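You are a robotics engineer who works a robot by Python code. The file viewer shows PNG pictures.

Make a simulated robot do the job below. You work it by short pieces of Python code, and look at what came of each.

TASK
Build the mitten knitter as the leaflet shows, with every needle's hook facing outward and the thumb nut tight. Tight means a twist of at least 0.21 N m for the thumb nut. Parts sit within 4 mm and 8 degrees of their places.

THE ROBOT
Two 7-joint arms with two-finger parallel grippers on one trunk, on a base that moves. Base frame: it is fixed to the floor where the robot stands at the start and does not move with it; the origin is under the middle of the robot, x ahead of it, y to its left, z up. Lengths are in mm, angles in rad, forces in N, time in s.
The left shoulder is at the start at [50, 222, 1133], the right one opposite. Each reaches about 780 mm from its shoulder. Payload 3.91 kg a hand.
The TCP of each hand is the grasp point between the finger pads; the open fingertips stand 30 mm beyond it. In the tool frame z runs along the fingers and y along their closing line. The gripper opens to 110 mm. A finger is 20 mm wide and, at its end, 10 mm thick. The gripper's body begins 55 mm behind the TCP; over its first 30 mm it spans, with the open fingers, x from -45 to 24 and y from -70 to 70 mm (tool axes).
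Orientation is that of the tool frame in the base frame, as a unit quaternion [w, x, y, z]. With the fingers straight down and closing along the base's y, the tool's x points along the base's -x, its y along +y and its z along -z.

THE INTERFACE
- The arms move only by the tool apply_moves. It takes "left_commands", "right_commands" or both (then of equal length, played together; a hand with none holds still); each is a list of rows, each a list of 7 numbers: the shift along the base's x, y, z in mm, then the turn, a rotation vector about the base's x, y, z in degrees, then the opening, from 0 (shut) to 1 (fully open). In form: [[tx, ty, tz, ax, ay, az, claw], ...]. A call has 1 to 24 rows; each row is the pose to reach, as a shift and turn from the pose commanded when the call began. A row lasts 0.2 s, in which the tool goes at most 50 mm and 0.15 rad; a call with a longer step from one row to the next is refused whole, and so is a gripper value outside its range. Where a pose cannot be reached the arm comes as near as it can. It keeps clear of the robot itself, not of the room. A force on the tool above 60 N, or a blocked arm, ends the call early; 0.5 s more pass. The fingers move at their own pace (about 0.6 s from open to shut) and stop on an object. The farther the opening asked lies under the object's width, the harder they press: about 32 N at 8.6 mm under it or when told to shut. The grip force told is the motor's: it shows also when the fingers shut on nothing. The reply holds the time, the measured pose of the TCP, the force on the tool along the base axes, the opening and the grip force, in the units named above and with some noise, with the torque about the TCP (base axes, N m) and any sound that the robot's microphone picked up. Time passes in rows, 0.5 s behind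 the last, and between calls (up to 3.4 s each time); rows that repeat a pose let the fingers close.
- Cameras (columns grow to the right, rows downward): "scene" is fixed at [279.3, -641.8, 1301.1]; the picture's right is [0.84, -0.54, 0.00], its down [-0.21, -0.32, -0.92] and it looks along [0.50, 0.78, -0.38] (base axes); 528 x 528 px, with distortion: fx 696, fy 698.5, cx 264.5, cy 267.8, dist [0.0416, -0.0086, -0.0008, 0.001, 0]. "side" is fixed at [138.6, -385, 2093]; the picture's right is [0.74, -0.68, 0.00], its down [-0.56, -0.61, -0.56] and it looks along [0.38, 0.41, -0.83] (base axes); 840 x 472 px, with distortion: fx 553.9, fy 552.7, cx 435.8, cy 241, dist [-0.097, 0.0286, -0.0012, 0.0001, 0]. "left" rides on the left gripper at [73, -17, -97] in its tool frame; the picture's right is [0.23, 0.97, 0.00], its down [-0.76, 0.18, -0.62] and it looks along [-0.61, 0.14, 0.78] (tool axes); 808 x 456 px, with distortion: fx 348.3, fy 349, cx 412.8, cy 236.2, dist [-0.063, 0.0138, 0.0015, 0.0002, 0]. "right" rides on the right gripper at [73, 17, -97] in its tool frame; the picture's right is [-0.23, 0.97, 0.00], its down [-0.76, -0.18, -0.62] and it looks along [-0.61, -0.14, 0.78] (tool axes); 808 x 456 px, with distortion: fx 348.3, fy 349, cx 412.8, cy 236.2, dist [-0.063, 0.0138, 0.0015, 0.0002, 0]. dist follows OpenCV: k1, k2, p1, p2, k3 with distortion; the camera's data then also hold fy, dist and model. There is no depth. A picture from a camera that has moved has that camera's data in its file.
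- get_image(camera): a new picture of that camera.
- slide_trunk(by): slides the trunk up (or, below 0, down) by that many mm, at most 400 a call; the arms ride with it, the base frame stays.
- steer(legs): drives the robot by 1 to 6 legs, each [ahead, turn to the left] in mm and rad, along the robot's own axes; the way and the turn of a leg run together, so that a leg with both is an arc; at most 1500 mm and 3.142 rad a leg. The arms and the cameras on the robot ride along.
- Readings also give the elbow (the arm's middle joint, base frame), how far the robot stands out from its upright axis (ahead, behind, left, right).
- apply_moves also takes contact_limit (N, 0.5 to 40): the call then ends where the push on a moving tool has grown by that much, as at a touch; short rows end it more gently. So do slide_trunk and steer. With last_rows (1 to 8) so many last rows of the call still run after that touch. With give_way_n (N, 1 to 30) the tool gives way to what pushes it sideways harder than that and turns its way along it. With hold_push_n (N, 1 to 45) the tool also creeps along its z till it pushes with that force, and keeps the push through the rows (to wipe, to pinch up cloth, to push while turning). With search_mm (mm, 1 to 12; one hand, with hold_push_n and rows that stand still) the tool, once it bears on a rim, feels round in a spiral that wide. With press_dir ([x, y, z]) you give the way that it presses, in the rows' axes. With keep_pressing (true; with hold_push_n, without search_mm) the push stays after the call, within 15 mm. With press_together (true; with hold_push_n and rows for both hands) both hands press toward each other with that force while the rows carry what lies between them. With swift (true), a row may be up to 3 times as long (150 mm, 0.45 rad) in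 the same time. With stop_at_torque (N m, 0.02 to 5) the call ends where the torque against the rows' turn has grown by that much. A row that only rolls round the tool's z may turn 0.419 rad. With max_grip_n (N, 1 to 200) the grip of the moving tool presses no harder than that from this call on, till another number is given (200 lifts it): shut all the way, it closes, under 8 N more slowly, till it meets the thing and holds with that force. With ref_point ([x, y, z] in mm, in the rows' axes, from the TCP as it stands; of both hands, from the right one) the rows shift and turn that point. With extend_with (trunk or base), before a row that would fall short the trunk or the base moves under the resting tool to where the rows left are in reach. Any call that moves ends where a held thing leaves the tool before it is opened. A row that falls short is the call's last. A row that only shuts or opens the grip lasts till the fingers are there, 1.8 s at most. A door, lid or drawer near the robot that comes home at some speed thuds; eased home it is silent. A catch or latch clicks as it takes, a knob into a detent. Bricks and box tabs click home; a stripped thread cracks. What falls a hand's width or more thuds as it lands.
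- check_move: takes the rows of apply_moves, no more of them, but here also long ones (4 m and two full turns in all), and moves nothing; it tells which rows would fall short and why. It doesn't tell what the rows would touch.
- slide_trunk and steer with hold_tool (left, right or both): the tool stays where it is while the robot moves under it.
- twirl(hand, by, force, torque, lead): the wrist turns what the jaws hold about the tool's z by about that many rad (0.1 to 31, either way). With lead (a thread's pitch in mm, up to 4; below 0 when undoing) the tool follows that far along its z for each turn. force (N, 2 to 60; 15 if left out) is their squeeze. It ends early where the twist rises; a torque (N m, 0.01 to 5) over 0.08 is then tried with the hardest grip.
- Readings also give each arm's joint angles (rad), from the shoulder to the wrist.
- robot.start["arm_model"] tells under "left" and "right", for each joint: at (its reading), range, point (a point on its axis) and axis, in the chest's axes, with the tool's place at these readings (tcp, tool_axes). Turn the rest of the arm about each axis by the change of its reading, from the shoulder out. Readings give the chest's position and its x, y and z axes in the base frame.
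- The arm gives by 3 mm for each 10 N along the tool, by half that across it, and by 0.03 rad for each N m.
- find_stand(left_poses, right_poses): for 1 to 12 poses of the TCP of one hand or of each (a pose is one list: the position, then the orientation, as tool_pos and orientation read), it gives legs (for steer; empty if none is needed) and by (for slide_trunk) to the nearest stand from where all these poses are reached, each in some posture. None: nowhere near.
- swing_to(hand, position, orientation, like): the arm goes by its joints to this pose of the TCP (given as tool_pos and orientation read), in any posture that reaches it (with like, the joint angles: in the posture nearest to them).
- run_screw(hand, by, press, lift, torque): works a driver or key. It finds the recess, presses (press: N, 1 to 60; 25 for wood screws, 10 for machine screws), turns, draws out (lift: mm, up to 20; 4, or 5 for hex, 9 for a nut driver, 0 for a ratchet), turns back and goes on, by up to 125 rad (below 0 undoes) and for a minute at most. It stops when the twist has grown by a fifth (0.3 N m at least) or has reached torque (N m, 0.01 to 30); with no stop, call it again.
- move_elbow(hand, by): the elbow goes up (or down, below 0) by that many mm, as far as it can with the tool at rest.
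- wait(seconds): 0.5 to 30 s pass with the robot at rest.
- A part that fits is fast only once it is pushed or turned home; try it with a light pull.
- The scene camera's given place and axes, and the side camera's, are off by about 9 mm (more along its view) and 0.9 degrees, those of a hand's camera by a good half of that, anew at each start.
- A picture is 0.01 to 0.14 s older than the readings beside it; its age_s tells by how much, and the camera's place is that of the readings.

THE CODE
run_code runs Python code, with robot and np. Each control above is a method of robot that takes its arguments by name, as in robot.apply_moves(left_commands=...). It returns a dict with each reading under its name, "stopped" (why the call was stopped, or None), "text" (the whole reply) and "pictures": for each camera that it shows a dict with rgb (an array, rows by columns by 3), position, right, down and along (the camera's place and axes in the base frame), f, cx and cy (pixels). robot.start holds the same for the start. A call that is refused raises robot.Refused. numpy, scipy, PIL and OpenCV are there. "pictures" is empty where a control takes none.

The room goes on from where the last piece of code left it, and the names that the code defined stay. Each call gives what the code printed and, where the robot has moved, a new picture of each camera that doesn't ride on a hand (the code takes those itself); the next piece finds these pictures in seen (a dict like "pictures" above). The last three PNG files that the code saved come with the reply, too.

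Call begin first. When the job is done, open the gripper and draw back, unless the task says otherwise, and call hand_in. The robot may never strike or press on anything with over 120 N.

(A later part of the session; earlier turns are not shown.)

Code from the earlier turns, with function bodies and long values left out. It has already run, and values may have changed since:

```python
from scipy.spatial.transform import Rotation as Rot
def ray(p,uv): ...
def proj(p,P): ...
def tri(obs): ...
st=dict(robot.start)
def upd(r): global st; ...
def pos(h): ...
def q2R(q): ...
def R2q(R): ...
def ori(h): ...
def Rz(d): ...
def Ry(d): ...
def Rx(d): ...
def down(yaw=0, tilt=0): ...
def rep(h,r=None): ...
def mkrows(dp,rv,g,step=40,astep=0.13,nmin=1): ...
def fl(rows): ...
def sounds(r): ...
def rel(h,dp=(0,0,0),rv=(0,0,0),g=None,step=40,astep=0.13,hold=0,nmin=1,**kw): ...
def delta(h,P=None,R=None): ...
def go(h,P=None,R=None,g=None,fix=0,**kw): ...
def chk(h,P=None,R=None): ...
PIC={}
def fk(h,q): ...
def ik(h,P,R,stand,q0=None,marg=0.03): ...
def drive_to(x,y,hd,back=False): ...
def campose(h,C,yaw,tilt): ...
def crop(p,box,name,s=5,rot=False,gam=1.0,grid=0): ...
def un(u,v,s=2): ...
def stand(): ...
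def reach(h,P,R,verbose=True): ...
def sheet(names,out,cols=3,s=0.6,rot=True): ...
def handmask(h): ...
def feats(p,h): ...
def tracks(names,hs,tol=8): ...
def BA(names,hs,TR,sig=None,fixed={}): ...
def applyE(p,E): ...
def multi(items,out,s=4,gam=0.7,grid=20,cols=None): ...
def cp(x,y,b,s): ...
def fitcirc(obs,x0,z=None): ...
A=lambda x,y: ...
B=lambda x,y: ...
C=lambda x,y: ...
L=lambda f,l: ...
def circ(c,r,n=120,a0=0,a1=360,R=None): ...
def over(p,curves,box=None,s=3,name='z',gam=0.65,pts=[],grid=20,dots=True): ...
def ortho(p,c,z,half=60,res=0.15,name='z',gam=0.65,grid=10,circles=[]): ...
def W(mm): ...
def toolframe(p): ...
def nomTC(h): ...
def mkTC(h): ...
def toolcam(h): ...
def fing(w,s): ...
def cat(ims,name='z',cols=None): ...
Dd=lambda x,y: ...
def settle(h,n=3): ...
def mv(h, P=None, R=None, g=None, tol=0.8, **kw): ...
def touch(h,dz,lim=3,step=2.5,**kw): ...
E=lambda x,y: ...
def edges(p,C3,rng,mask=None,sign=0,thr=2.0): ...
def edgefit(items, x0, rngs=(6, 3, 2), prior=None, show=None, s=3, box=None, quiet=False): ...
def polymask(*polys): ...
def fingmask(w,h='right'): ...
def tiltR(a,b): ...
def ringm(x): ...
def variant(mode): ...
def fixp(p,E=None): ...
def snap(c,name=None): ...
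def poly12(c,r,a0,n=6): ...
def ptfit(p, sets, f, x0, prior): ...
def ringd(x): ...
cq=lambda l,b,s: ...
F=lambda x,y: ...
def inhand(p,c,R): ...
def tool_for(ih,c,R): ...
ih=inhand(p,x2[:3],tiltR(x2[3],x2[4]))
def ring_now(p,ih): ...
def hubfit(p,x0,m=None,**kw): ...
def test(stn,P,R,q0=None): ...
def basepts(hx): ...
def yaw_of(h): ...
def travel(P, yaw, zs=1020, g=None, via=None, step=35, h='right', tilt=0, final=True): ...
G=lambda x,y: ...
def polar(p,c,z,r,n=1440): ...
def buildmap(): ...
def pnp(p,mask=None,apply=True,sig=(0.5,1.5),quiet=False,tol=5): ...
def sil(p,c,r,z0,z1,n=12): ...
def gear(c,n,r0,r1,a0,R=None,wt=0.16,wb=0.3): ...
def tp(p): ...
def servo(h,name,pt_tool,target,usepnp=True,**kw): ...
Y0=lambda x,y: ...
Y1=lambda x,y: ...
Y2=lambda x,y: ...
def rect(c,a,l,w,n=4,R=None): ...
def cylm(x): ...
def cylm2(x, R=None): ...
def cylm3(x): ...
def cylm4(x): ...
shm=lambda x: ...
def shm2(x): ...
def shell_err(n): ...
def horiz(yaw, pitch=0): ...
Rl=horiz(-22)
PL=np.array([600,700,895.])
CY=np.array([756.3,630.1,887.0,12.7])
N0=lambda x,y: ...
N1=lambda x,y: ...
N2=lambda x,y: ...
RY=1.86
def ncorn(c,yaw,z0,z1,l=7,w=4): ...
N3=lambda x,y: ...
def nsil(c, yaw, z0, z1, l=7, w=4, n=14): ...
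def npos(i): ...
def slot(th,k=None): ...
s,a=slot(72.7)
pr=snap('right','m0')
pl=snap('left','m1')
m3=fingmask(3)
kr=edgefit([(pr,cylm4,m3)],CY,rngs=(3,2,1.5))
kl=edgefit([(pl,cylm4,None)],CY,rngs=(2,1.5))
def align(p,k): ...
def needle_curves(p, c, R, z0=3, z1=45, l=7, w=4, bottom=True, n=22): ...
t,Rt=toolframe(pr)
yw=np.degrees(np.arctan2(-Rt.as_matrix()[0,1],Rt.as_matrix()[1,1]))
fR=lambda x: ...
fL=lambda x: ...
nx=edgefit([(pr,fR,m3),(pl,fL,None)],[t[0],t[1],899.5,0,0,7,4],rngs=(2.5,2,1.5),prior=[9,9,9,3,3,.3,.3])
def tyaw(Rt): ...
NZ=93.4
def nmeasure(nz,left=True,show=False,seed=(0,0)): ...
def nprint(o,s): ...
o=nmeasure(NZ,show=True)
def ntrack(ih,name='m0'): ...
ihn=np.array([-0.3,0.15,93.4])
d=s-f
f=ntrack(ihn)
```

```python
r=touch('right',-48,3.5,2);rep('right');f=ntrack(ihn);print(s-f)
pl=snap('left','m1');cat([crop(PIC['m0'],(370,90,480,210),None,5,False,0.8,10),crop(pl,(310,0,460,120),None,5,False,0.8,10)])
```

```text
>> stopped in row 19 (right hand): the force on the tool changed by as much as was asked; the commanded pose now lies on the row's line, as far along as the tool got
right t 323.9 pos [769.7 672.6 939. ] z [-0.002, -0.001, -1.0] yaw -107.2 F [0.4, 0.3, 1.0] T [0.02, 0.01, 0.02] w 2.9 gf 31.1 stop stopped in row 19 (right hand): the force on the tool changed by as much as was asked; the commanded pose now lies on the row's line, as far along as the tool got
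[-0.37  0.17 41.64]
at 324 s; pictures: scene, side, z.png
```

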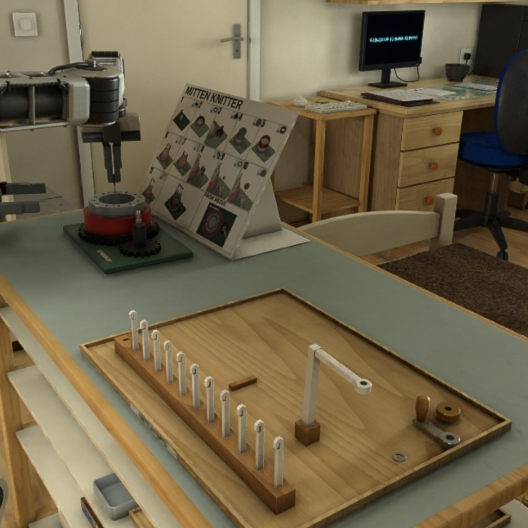

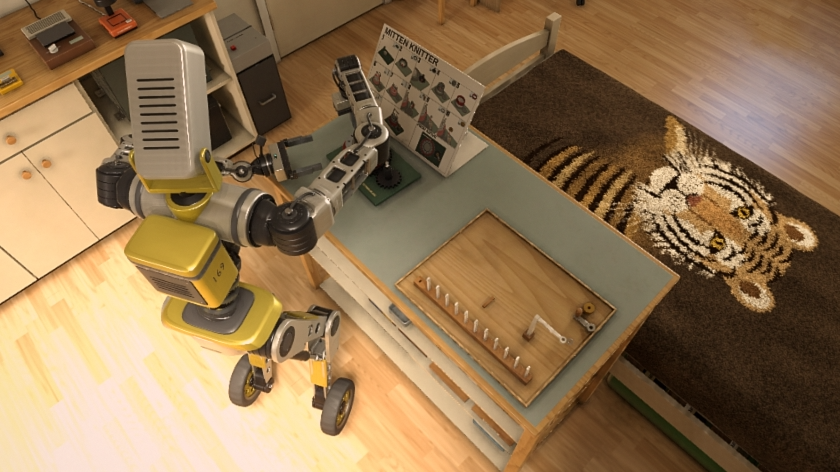

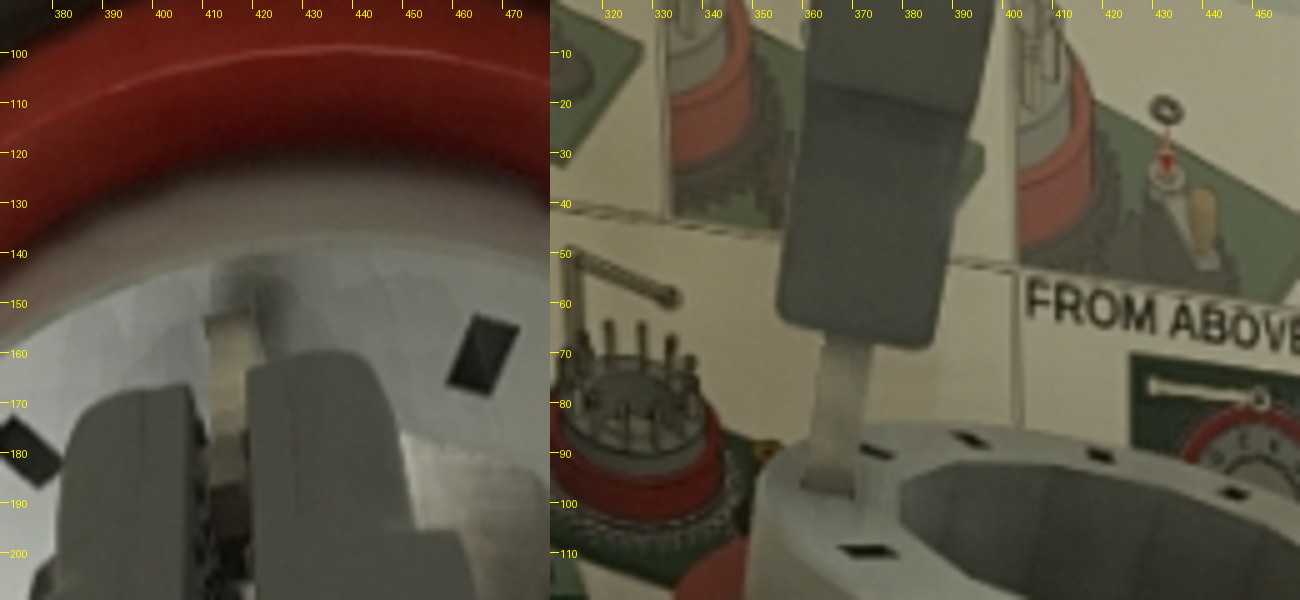

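```python
r=rel('right',(0,0,-3),step=1,hold=2);rep('right');f=ntrack(ihn);print(s-f)
rel('right',(0,0,3),step=1.5,hold=1)
rel('right',g=W(10),hold=2);rep('right')
r=rel('right',(0,0,25),step=5,contact_limit=3);rel('right',(0,0,60),step=25,hold=1)
pl=snap('left','m1');crop(pl,(310,20,460,130),'z',6,False,1.1,10)
```

```text
right t 324.9 pos [769.7 672.5 938.9] z [-0.002, -0.001, -1.0] yaw -107.2 F [0.5, 0.6, 3.7] T [-0.01, 0.02, 0.0] w 2.9 gf 31.6 stop None
[-0.38  0.16 41.64]
right t 326.9 pos [768.6 674.4 941. ] z [-0.002, -0.001, -1.0] yaw -107.2 F [0.0, 0.4, -0.2] T [-0.04, 0.01, -0.05] w 10.3 gf 0.1 stop None
at 329 s; pictures: scene, side, z.png
```

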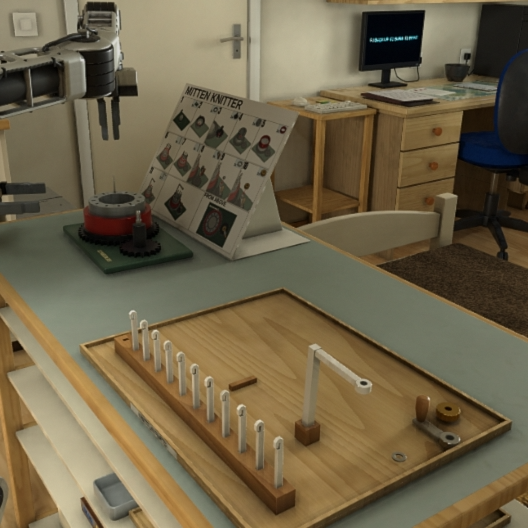

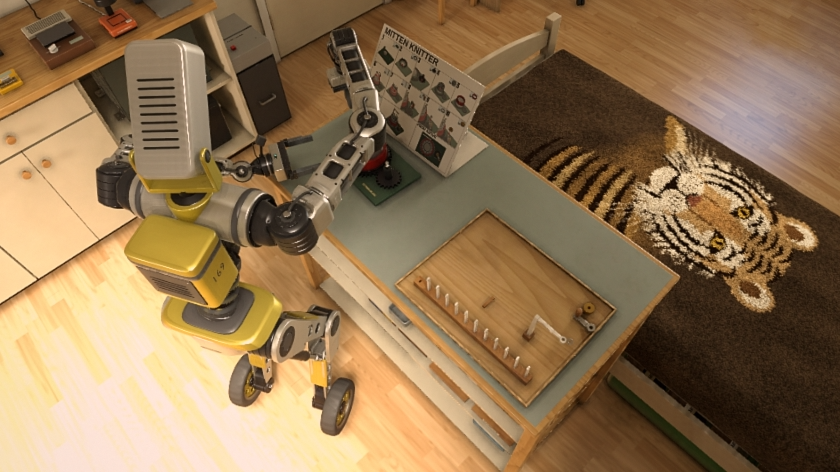

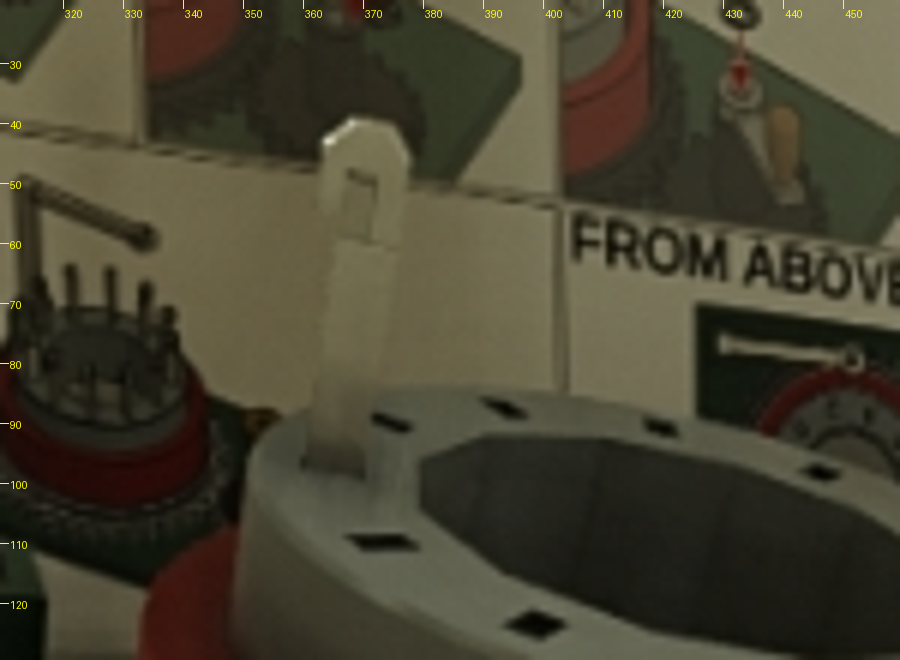

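```python
def pick_needle(i,flip):
    yw=RY if flip else RY-180;c=npos(i)
    travel([*c,930],yw,zs=1000,g=W(13),via=[(680,300)] if pos('right')[1]>330 else None)
    p=snap('right','n3');f=lambda x:needle_curves(p,np.r_[c+[0,x[0]],828],Rz(RY),10,36,bottom=False,n=14)
    o=edgefit([(p,f,None)],[0],rngs=(3,2,1.5),quiet=True);t=toolframe(p)[0]
    if abs(o[0])>2:raise RuntimeError(f'needle offset {o}')
    d=np.r_[c+[0,o[0]],901]-t
    rel('right',(d[0],d[1],-8),step=6,hold=1)
    r=rel('right',(0,0,d[2]+8),step=4,contact_limit=3,hold=1)
    if r['stopped']:raise RuntimeError('touched on the way down')
    za=toolframe(snap('right','n4'))[0][2]
    rel('right',g=0,hold=2);zb=toolframe(snap('right','n5'))[0][2];nz=(za+zb)/2-807.3
    if not 2.2<st['right_gripper_width']<4.3:raise RuntimeError('grip width')
    r=rel('right',(0,0,32),step=4,contact_limit=6)
    if r['stopped']:raise RuntimeError('stuck in rack')
    travel([670,330,1035],yw if not flip else -40,zs=1035,final=False)
    p=snap('right','n6');q=tp(p);Rn=lambda x:Rot.from_rotvec(np.radians([x[3],x[4],0]))*Rx(180)
    fR=lambda x:needle_curves(q,x[:3],Rn(x),3,42)
    x=edgefit([(q,fR,m3)],[0,0.15,nz,0,0],rngs=(4,2,1.5),prior=[9,9,.02,1,.1],quiet=True)
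    print(f'needle {i}: rack offset {o[0]:.2f} in hand',x,'w',st['right_gripper_width'])
    IM.append(over(q,fR(x),(400,108,432,170),6,None,dots=False,gam=0.9))
    if abs(x[0])>2.5 or abs(x[1])>1:raise RuntimeError('odd pose in hand')
    return x
def place_needle(th,flip,ih):
    s,a=slot(th);yw=a-180 if flip else a
    travel([s[0],s[1],887+ih[2]+13],yw,zs=1035,step=30)
    d=s-ntrack(ih);rv=(down(yw)*toolframe(PIC['m0'])[1].inv()).as_rotvec()
    if np.linalg.norm(d[:2])>5:raise RuntimeError(f'far off {d}')
    r=rel('right',(d[0],d[1],d[2]+4),step=3,hold=2,contact_limit=2)
    if r['stopped']:raise RuntimeError('touch at hover')
    for k in range(3):
        d=s-ntrack(ih)
        if np.linalg.norm(d[:2])<0.35:break
        rel('right',(d[0]*.75,d[1]*.75,0),hold=1)
    print(f' slot {a:.1f}: hover error',d,'rot err deg',np.degrees(rv))
    IM.append(crop(PIC['m0'],(395,108,437,170),None,6,False,0.8))
    r=touch('right',d[2]-8,2,1.2)
    if r['stopped']:
        print(' early touch',s-ntrack(ih),st['right_wrist_force']);rel('right',(0,0,4),step=2);raise RuntimeError('missed slot')
    finish_needle(s,ih)
def finish_needle(s,ih):
    r=touch('right',-38,3.5,2);d=s-ntrack(ih);print(' depth',d,'F',st['right_wrist_force'])
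    if not r['stopped'] or not 40.3<d[2]<43.5:raise RuntimeError('depth')
    rel('right',g=W(10),hold=2)
    r=rel('right',(0,0,22),step=5,contact_limit=3)
    if r['stopped']:raise RuntimeError('touch on leaving')
    rel('right',(0,0,40),step=20,hold=1)
def sounds(r):
    for l in r['text'].split('\n'):
        if any(w in l.lower() for w in('sound','heard','short','micro','click','thud')): print('   >>',l)
_over=over
def over(*a,**k):
    import io,contextlib
    with contextlib.redirect_stdout(io.StringIO()) if k.get('name',a[4] if len(a)>4 else 'z') is None else contextlib.nullcontext(): return _over(*a,**k)
IM=[]
try:
    ih=pick_needle(1,True);place_needle(42.7,True,ih)
finally:
    IM.append(crop(snap('left','m1'),(330,20,510,145),None,4,False,1.0));cat(IM)
```

```text
needle 1: rack offset -0.31 in hand [-0.65  0.03 93.46 -0.17 -0.  ] w 3.1
 slot 42.7: hover error [-0.2   0.09 -2.02] rot err deg [-0.06 -0.45  0.17]
 early touch [0.6  0.22 7.48] [0.7, -1.2, 0.6]
Traceback (most recent call last):
  File "code74", line 58, in <module>
    ih=pick_needle(1,True);place_needle(42.7,True,ih)
                           ~~~~~~~~~~~~^^^^^^^^^^^^^^
  File "code74", line 40, in place_needle
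    print(' early touch',s-ntrack(ih),st['right_wrist_force']);rel('right',(0,0,4),step=2);raise RuntimeError('missed slot')
                                                                                           ^^^^^^^^^^^^^^^^^^^^^^^^^^^^^^^^^
RuntimeError: missed slot
at 353 s; pictures: scene, side, z.png
```

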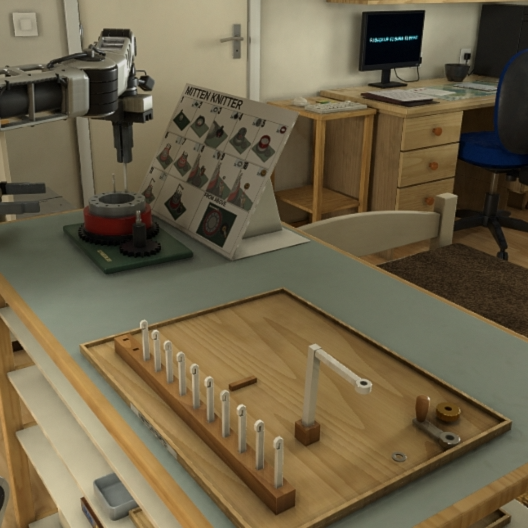

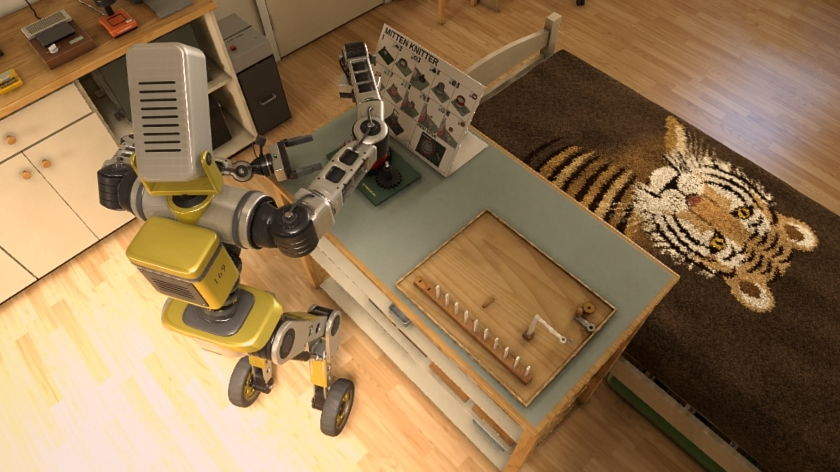

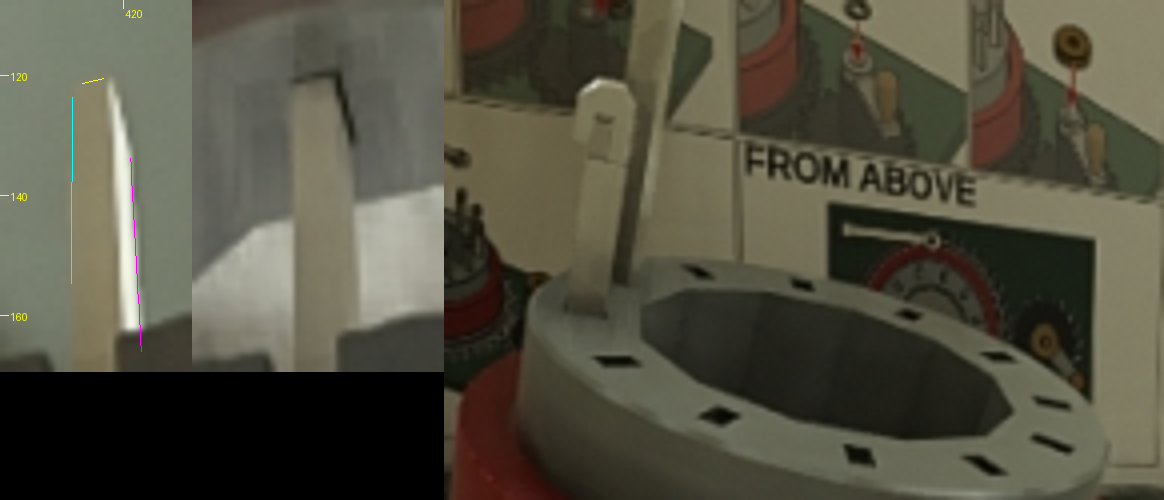

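```python
def finish_needle(s,ih):
    d=s-ntrack(ih)
    for k in range(4):
        r=touch('right',-(45.5-d[2]),4,2);d=s-ntrack(ih);print(' depth',d,'F',st['right_wrist_force'],bool(r['stopped']))
        if d[2]>40.3:break
        if np.linalg.norm(d[:2])>0.3:rel('right',(d[0]*.5,d[1]*.5,0.5),hold=1)
    if not 40.3<d[2]<43.5:raise RuntimeError('depth')
    rel('right',g=W(10),hold=2)
    r=rel('right',(0,0,22),step=5,contact_limit=3.5)
    if r['stopped']:raise RuntimeError('touch on leaving')
    rel('right',(0,0,40),step=20,hold=1)
def place_needle(th,flip,ih):
    s,a=slot(th);yw=a-180 if flip else a
    travel([s[0],s[1],887+ih[2]+13],yw,zs=1035,step=30)
    d=s-ntrack(ih);rv=(down(yw)*toolframe(PIC['m0'])[1].inv()).as_rotvec()
    if np.linalg.norm(d[:2])>5:raise RuntimeError(f'far off {d}')
    r=rel('right',(d[0],d[1],d[2]+4.5),step=3,hold=2,contact_limit=3)
    if r['stopped']:raise RuntimeError('touch at hover')
    for k in range(4):
        d=s-ntrack(ih)
        if np.linalg.norm(d[:2])<0.35 or k==3:break
        rel('right',(d[0]*.75,d[1]*.75,0),hold=1)
    print(f' slot {a:.1f}: hover error',d,'rot err deg',np.degrees(rv))
    IM.append(crop(PIC['m0'],(395,108,437,170),None,6,False,0.8))
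    r=touch('right',d[2]-7,2.5,1.2);d=s-ntrack(ih)
    if d[2]<3:
        print(' early touch',d,st['right_wrist_force']);rel('right',(0,0,4),step=2);raise RuntimeError('missed slot')
    finish_needle(s,ih)
IM=[]
try:
    finish_needle(slot(42.7)[0],ih)
    ih=pick_needle(2,False);place_needle(12.7,False,ih)
finally:
    IM.append(crop(snap('left','m1'),(330,20,510,145),None,4,False,1.0));cat(IM)
```

```text
depth [ 0.24  0.44 41.38] F [-1.6, -0.7, 0.6] True
needle 2: rack offset 0.07 in hand [ 0.96 -0.15 94.09 -0.01  0.  ] w 3.2
 slot 12.7: hover error [ 0.27  0.59 -4.14] rot err deg [0.23 0.04 0.25]
 depth [ 0.3  -0.18 41.54] F [0.3, 0.0, 0.7] True
at 396 s; pictures: scene, side, z.png
```

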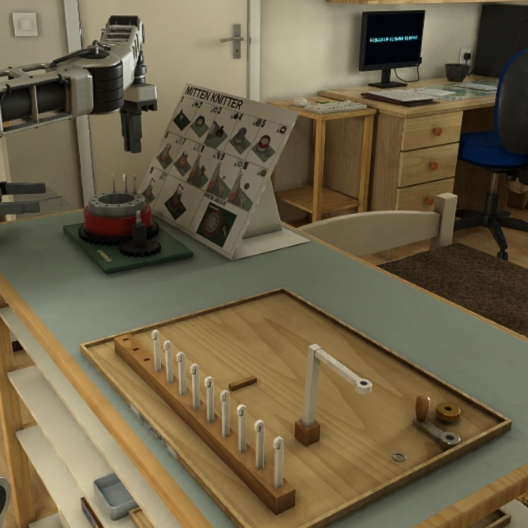

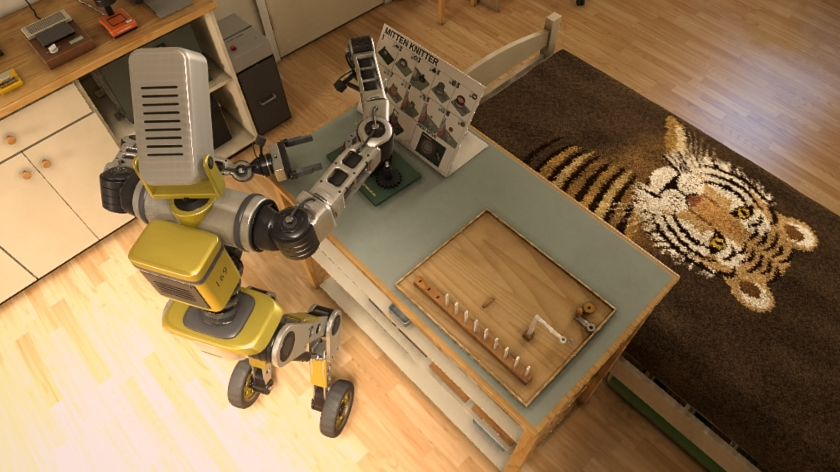

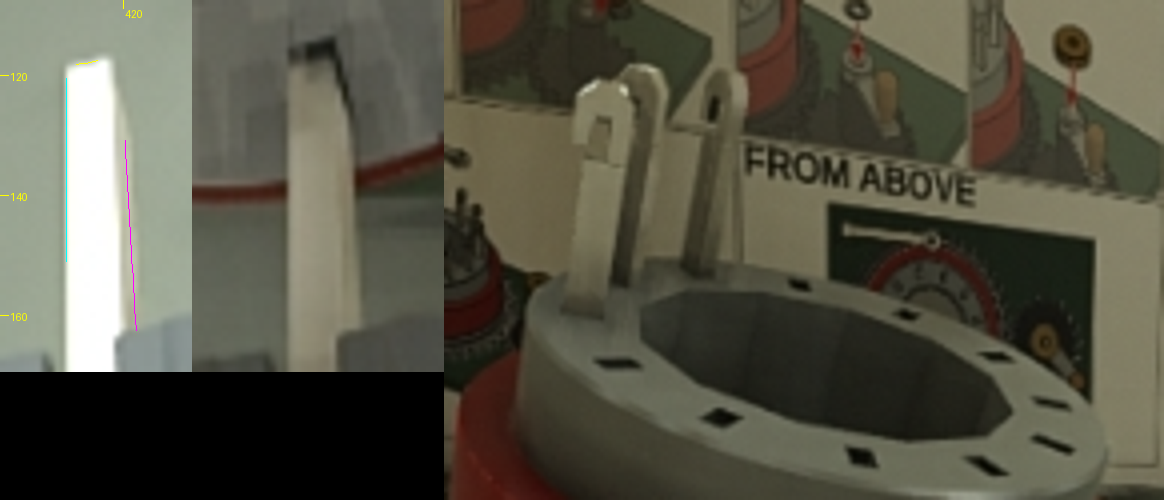

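```python
MY=-105
def pick_needle(i,flip):
    yw=RY if flip else RY-180;c=npos(i)
    travel([*c,930],yw,zs=1000,g=W(13),via=[(680,300)] if pos('right')[1]>330 else None)
    p=snap('right','n3');f=lambda x:needle_curves(p,np.r_[c+[0,x[0]],828],Rz(RY),10,36,bottom=False,n=14)
    o=edgefit([(p,f,None)],[0],rngs=(3,2,1.5),quiet=True);t=toolframe(p)[0]
    if abs(o[0])>2:raise RuntimeError(f'needle offset {o}')
    d=np.r_[c+[0,o[0]],901]-t
    rel('right',(d[0],d[1],-8),step=6,hold=1)
    r=rel('right',(0,0,d[2]+8),step=4,contact_limit=3.5,hold=1)
    if r['stopped']:raise RuntimeError('touched on the way down')
    za=toolframe(snap('right','n4'))[0][2]
    rel('right',g=0,hold=2);zb=toolframe(snap('right','n5'))[0][2];nz=(za+zb)/2-807.3
    if not 2.2<st['right_gripper_width']<4.3:raise RuntimeError('grip width')
    r=rel('right',(0,0,32),step=4,contact_limit=6)
    if r['stopped']:raise RuntimeError('stuck in rack')
    travel([670,330,1035],MY,zs=1035,final=False)
    p=snap('right','n6');q=tp(p);Rn=lambda x:Rot.from_rotvec(np.radians([x[3],x[4],0]))*Rx(180)
    fR=lambda x:needle_curves(q,x[:3],Rn(x),3,42)
    x=edgefit([(q,fR,m3)],[0,0.1,nz,0,0],rngs=(4,2,1.5),prior=[9,.1,.02,.3,.1],quiet=True)
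    print(f'needle {i}: rack offset {o[0]:.2f} in hand',x,'w',st['right_gripper_width'])
    IM.append(over(q,fR(x),(400,108,432,170),6,None,dots=False,gam=0.9))
    if abs(x[0])>2.5 or abs(x[1])>1:raise RuntimeError('odd pose in hand')
    return x
IM=[]
try:
    for i,th in((3,-17.3),(4,-47.3),(5,-77.3)):
        ih=pick_needle(i,False);place_needle(th,False,ih)
finally:
    cat(IM,'z2');crop(snap('left','m1'),(330,20,530,165),'z',5,False,1.0)
```

```text
needle 3: rack offset -0.53 in hand [-1.76  0.42 93.49  0.29  0.  ] w 3.1
 slot -17.3: hover error [-0.11 -0.92 -3.59] rot err deg [ 0.02 -0.1   0.79]
 depth [-0.15 -0.15 41.5 ] F [0.1, -1.5, 0.3] True
needle 4: rack offset -0.99 in hand [-2.16  0.13 93.54  0.68  0.  ] w 3.0
 slot -47.3: hover error [ 0.17  0.11 -5.65] rot err deg [-0.18  0.09  0.73]
 depth [-0.06  0.63 42.83] F [1.4, -2.2, 2.6] False
needle 5: rack offset -0.24 in hand [-2.82  0.1  95.    0.39  0.  ] w 2.9
Traceback (most recent call last):
  File "code76", line 29, in <module>
    ih=pick_needle(i,False);place_needle(th,False,ih)
  File "code76", line 24, in pick_needle
    if abs(x[0])>2.5 or abs(x[1])>1:raise RuntimeError('odd pose in hand')
                                    ^^^^^^^^^^^^^^^^^^^^^^^^^^^^^^^^^^^^^^
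RuntimeError: odd pose in hand
at 477 s; pictures: scene, side, z2.png, z.png
```

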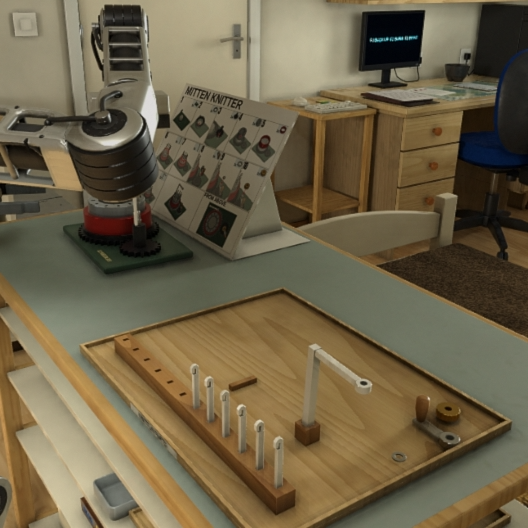

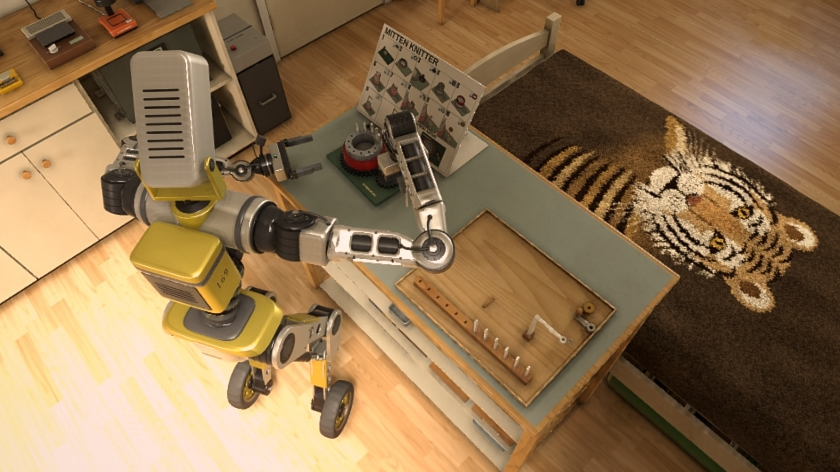

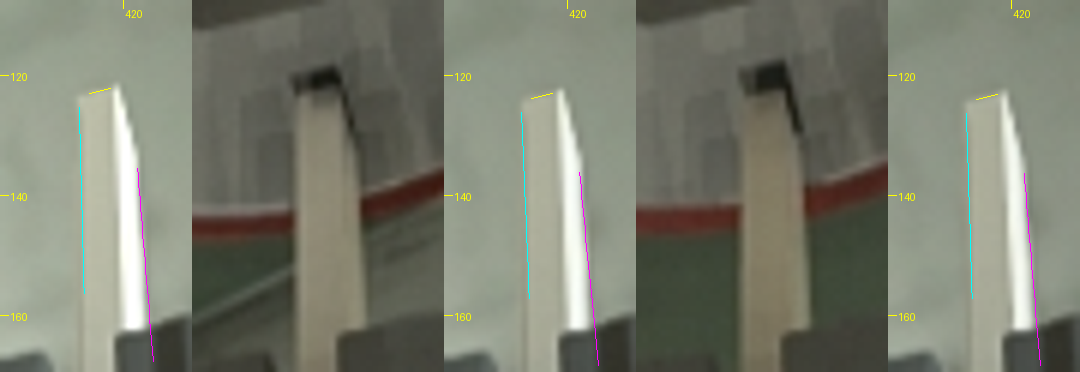

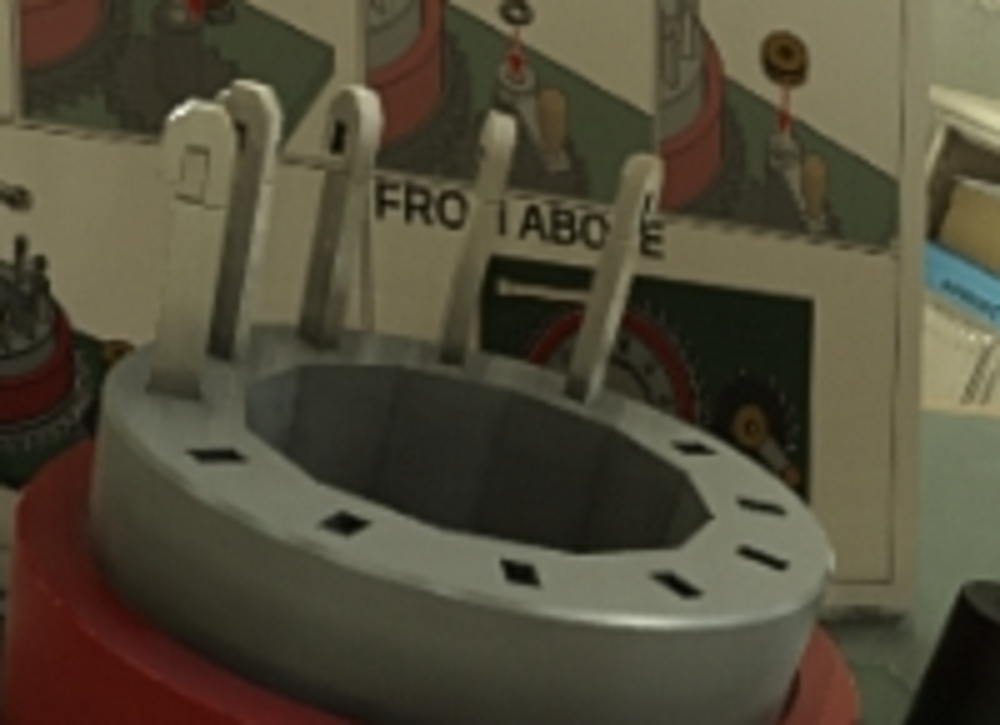

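```python
ih=np.array([-2.82,0.1,95.0,0.39,0]);print(st['chest position'],st['trunk travel left (down, up)'])
s,a=slot(-77.3);travel([s[0],s[1],887+95+13],a,zs=1035,step=30)
o=nmeasure(95.0,show=True,seed=(-2.8,0.1));nprint(o,s);print(o['axisj'])
cat(o['ims']+[crop(PIC[n],(395,108,437,220),None,4.3,False,0.9) for n in('n4','n5','n6')])
```

```text
[202.9, 480.2, 1117.0] [-359.0, 123.0]
  R err [ -2.36   2.09 -11.73] ih [-1.98  0.27 95.   -0.28 -0.  ] yaw -77.8 | J err [ -2.34   2.57 -12.48] ih [-2.44  0.14 94.24 -0.23 -0.06]
[-0. -0.  1.]
at 480 s; pictures: scene, side, z.png
```

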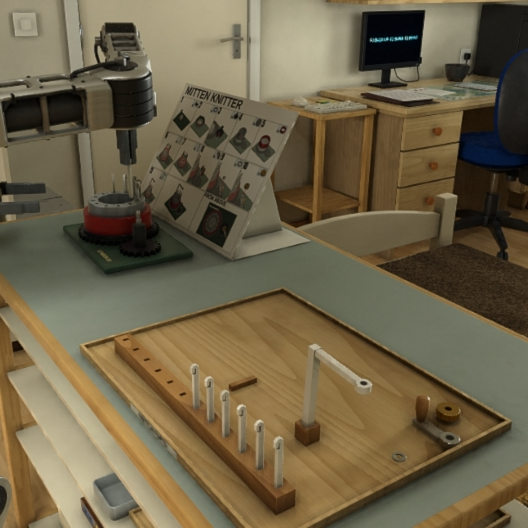

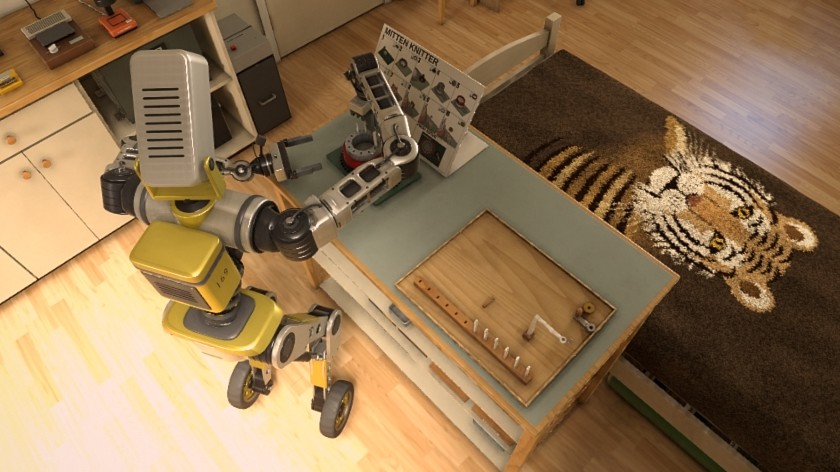

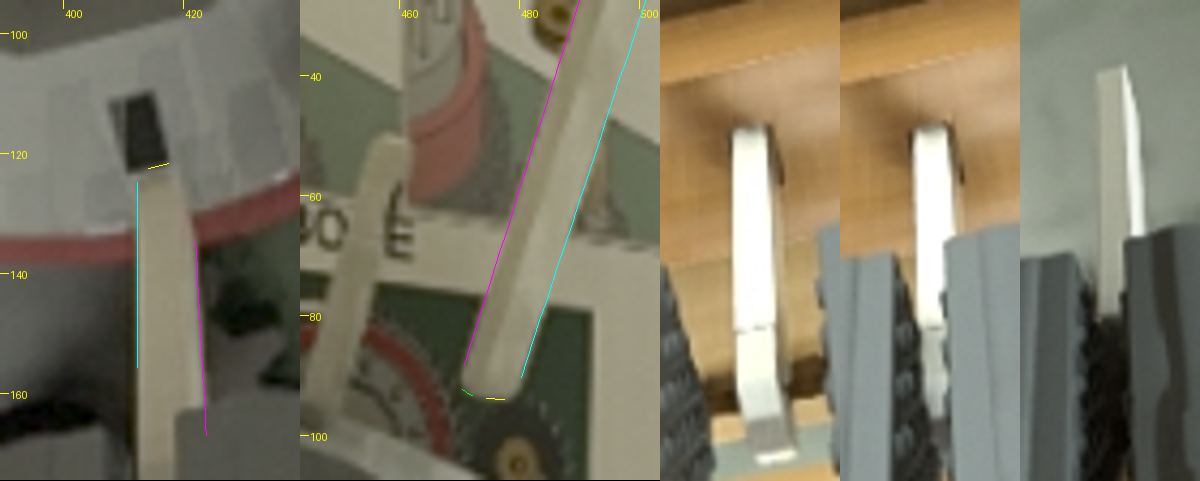

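```python
import inspect
_pick=pick_needle
def pick_needle(i,flip):
    yw=RY if flip else RY-180;c=npos(i)
    travel([*c,930],yw,zs=1000,g=W(13),via=[(680,300)] if pos('right')[1]>330 else None)
    p=snap('right','n3');f=lambda x:needle_curves(p,np.r_[c+[0,x[0]],828],Rz(RY),10,36,bottom=False,n=14)
    o=edgefit([(p,f,None)],[0],rngs=(3,2,1.5),quiet=True);t=toolframe(p)[0]
    if abs(o[0])>2.2:raise RuntimeError(f'needle offset {o}')
    d=np.r_[c+[-1,o[0]],901]-t
    rel('right',(d[0],d[1],-8),step=6,hold=1)
    r=rel('right',(0,0,d[2]+8),step=4,contact_limit=3.5,hold=1)
    if r['stopped']:raise RuntimeError('touched on the way down')
    za=toolframe(snap('right','n4'))[0][2]
    rel('right',g=0,hold=2);zb=toolframe(snap('right','n5'))[0][2];nz=(za+zb)/2-807.5
    if not 2.2<st['right_gripper_width']<4.3:raise RuntimeError('grip width')
    r=rel('right',(0,0,32),step=4,contact_limit=6)
    if r['stopped']:raise RuntimeError('stuck in rack')
    travel([670,330,1035],MY,zs=1035,final=False)
    p=snap('right','n6');q=tp(p);Rn=lambda x:Rot.from_rotvec(np.radians([x[3],x[4],0]))*Rx(180)
    fR=lambda x:needle_curves(q,x[:3],Rn(x),3,42)
    x=edgefit([(q,fR,m3)],[-0.7,0.1,nz,0,0],rngs=(5,2,1.5),prior=[9,.1,.02,.3,.1],quiet=True)
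    print(f'needle {i}: rack offset {o[0]:.2f} in hand',x,'w',st['right_gripper_width'])
    IM.append(over(q,fR(x),(400,108,432,170),6,None,dots=False,gam=0.9))
    if abs(x[0])>3.6 or abs(x[1])>1:raise RuntimeError('odd pose in hand')
    return x
def place_needle(th,flip,ih,there=False):
    s,a=slot(th);yw=a-180 if flip else a
    if not there:travel([s[0],s[1],887+ih[2]+13],yw,zs=1035,step=30)
    d=s-ntrack(ih);rv=(down(yw)*toolframe(PIC['m0'])[1].inv()).as_rotvec()
    if np.linalg.norm(d[:2])>6:raise RuntimeError(f'far off {d}')
    r=rel('right',(d[0],d[1],d[2]+4.5),rv=(0,0,rv[2]*0.7),step=3,hold=2,contact_limit=3)
    if r['stopped']:raise RuntimeError('touch at hover')
    log=[]
    for k in range(6):
        d=s-ntrack(ih);log.append(d[:2].round(2).tolist())
        if np.linalg.norm(d[:2])<0.45 or k==5:break
        rel('right',(d[0]*.6,d[1]*.6,0),hold=1)
    print(f' slot {a:.1f}: hover errors',log,d[2].round(1),'rot err deg',np.degrees(rv))
    IM.append(crop(PIC['m0'],(395,108,437,170),None,6,False,0.8))
    r=touch('right',d[2]-7,2.5,1.2);d=s-ntrack(ih)
    if d[2]<3:
        print(' early touch',d,st['right_wrist_force']);rel('right',(0,0,4),step=2);raise RuntimeError('missed slot')
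    finish_needle(s,ih)
IM=[]
try:
    place_needle(-77.3,False,np.array([-2.5,0.14,94.3]),True)
    for i,th in((6,-107.3),(7,-137.3),(8,-167.3)):
        ih=pick_needle(i,False);place_needle(th,False,ih)
finally:
    cat(IM,'z2');crop(snap('left','m1'),(330,20,530,165),'z',5,False,1.0)
```

```text
slot -77.3: hover errors [[1.38, -0.44], [0.59, 0.18], [0.3, 0.47], [-0.35, -0.5], [-0.26, -0.58], [0.16, 0.39]] -2.4 rot err deg [-0.15 -0.01  0.57]
 depth [ 0.44 -0.07 40.89] F [0.1, -0.5, 1.6] True
needle 6: rack offset -1.70 in hand [ 2.02  0.04 94.21 -0.02  0.  ] w 3.1
 slot -107.3: hover errors [[-0.14, 0.12]] -3.6 rot err deg [-0.25  0.37  0.88]
 depth [-0.19  0.48 41.95] F [0.1, 0.1, 0.0] True
needle 7: rack offset -1.11 in hand [ 0.14  0.12 92.21  0.64  0.  ] w 3.0
 slot -137.3: hover errors [[-0.8, -1.15], [-0.11, -0.44], [-0.18, -0.36]] -2.7 rot err deg [-0.02  0.36  1.07]
 depth [-0.17 -0.14 40.93] F [-0.2, 0.4, 1.1] True
needle 8: rack offset -0.71 in hand [-1.16  0.3  90.72  0.44  0.  ] w 3.0
 slot -167.3: hover errors [[0.24, -1.37], [0.9, -0.68], [0.41, -0.22], [0.33, -0.13]] -3.9 rot err deg [-0.19 -0.12  0.9 ]
 early touch [-0.19  0.14  1.84] [-1.1, 0.1, -0.3]
Traceback (most recent call last):
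  File "code78", line 49, in <module>
    ih=pick_needle(i,False);place_needle(th,False,ih)
                            ~~~~~~~~~~~~^^^^^^^^^^^^^
  File "code78", line 43, in place_needle
    print(' early touch',d,st['right_wrist_force']);rel('right',(0,0,4),step=2);raise RuntimeError('missed slot')
                                                                                ^^^^^^^^^^^^^^^^^^^^^^^^^^^^^^^^^
RuntimeError: missed slot
at 580 s; pictures: scene, side, z2.png, z.png
```

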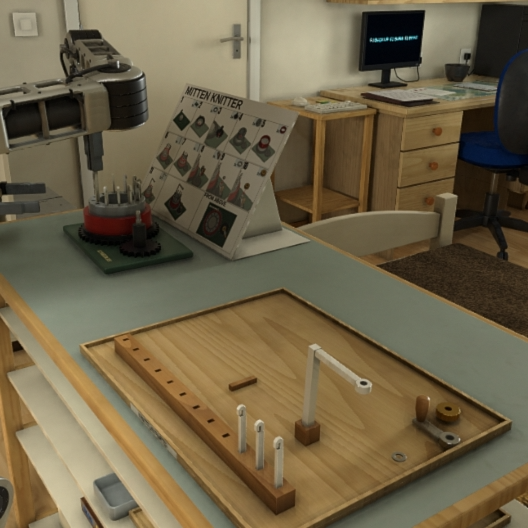

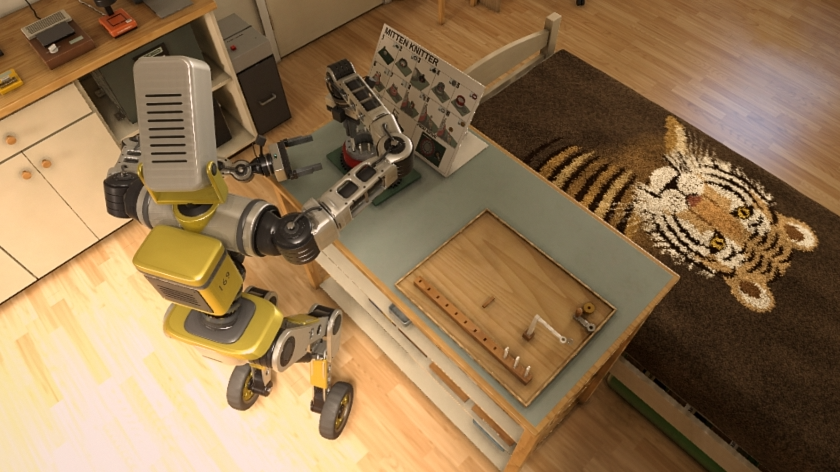

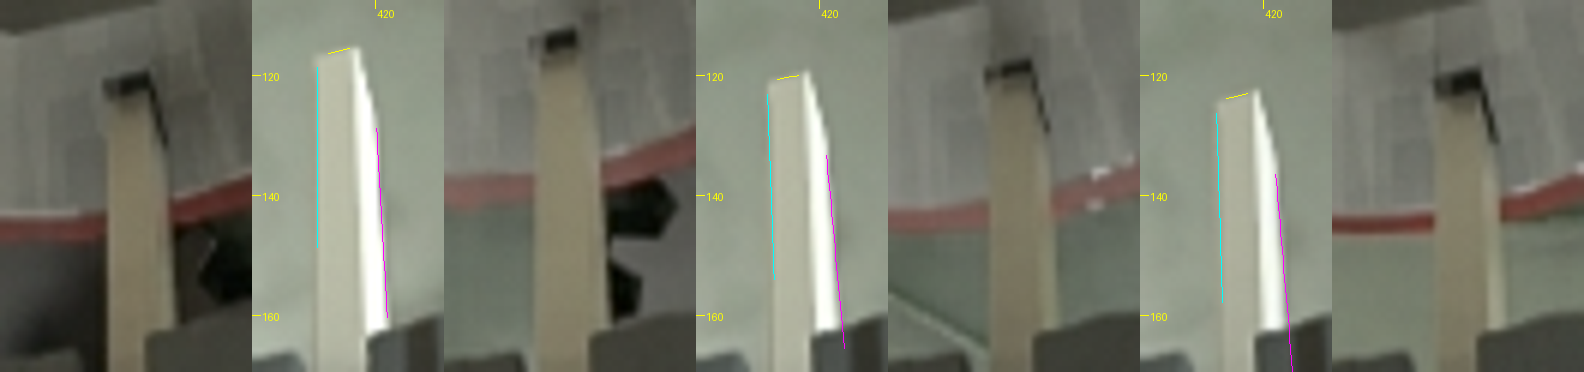

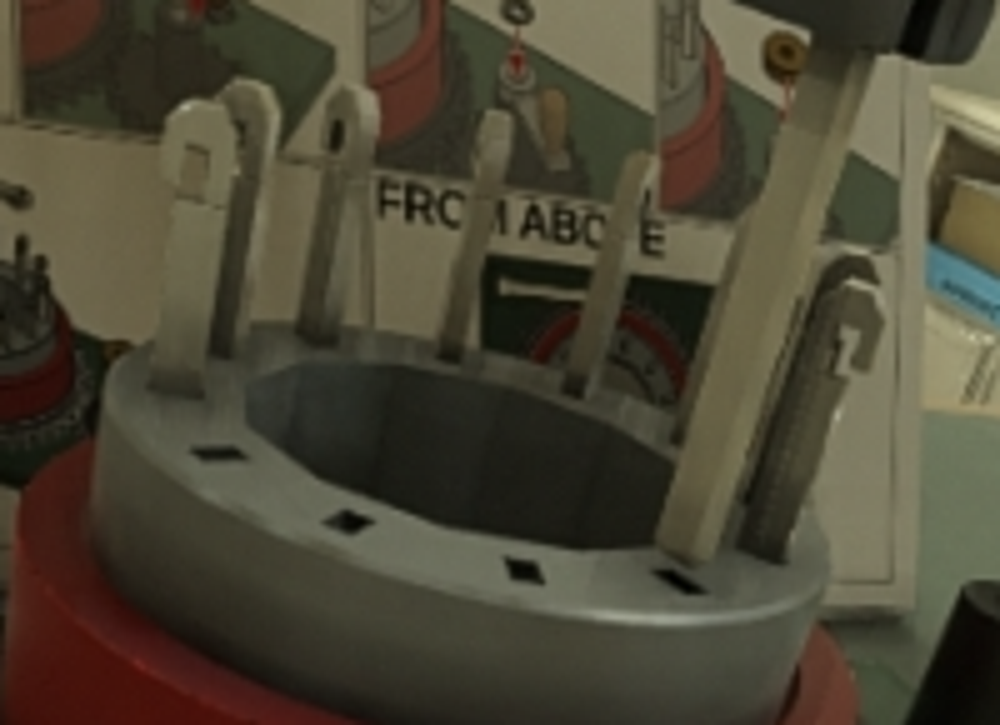

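```python
s,a=slot(-167.3)
rel('right',(0,0,7),step=4,hold=2)
o=nmeasure(ih[2],show=True,seed=ih[:2]);nprint(o,s);print(o['axisj'],st['chest position']);cat(o['ims'])
```

```text
R err [-1.14 -0.34 -9.31] ih [-1.01  0.26 90.72 -0.56 -0.  ] yaw -167.8 | J err [ -1.42  -0.28 -10.17] ih [-0.74  0.37 89.85 -0.73  0.42]
[-0.01  0.01  1.  ] [203.3, 479.1, 1105.5]
at 581 s; pictures: scene, side, z.png
```

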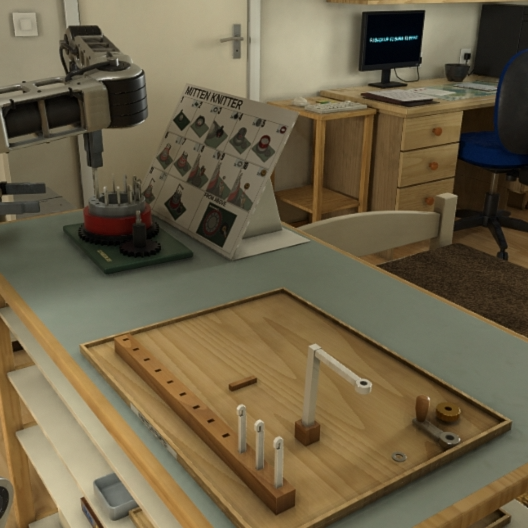

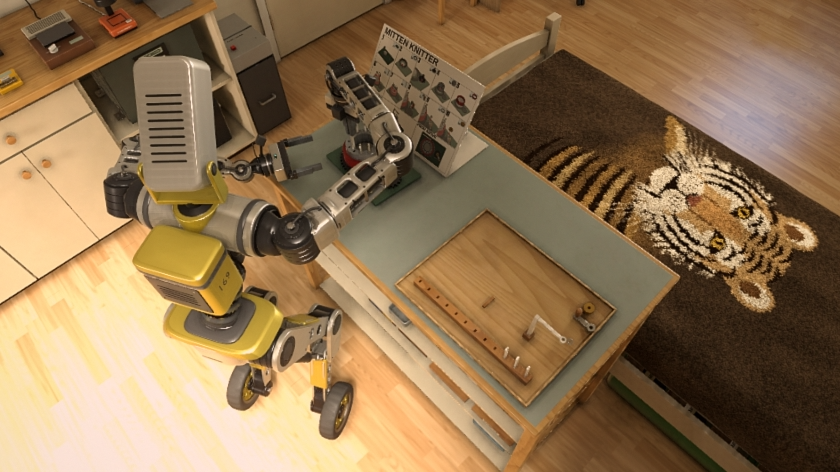

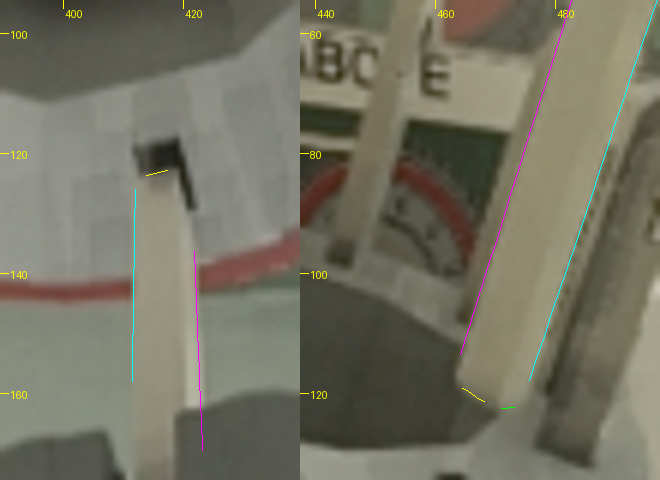

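```python
IM=[]
try:
    place_needle(-167.3,False,np.array([-0.75,0.35,89.9]),True)
    r=upd(robot.slide_trunk(by=25));print(st['chest position'],pos('left'))
    go('left',PL,Rl,step=8,hold=2,contact_limit=5)
    ih=pick_needle(9,False);place_needle(-197.3,False,ih)
finally:
    cat(IM,'z2');crop(snap('left','m1'),(330,20,530,165),'z',5,False,1.0)
```

```text
slot -167.3: hover errors [[-0.27, -0.45], [0.45, 0.27], [0.39, 0.32], [0.3, 0.34], [0.48, 0.32], [-0.41, 0.22]] -4.2 rot err deg [-0.23 -0.09  0.57]
 depth [-0.57  0.26 40.2 ] F [-1.0, 0.3, -0.1] True
 depth [-0.14  0.02 40.82] F [-0.1, 0.4, 0.0] True
[202.7, 480.5, 1127.6] [600.1 699.5 919.4]
needle 9: rack offset -1.30 in hand [ 0.18  0.12 93.61  0.69  0.  ] w 3.3
 slot -197.3: hover errors [[0.79, 1.58], [0.48, 0.63], [-0.32, 0.0]] -7.1 rot err deg [-0.25 -0.    0.97]
 depth [ 0.54 -0.19 42.48] F [-1.2, 1.6, 0.6] True
at 633 s; pictures: scene, side, z2.png, z.png
```

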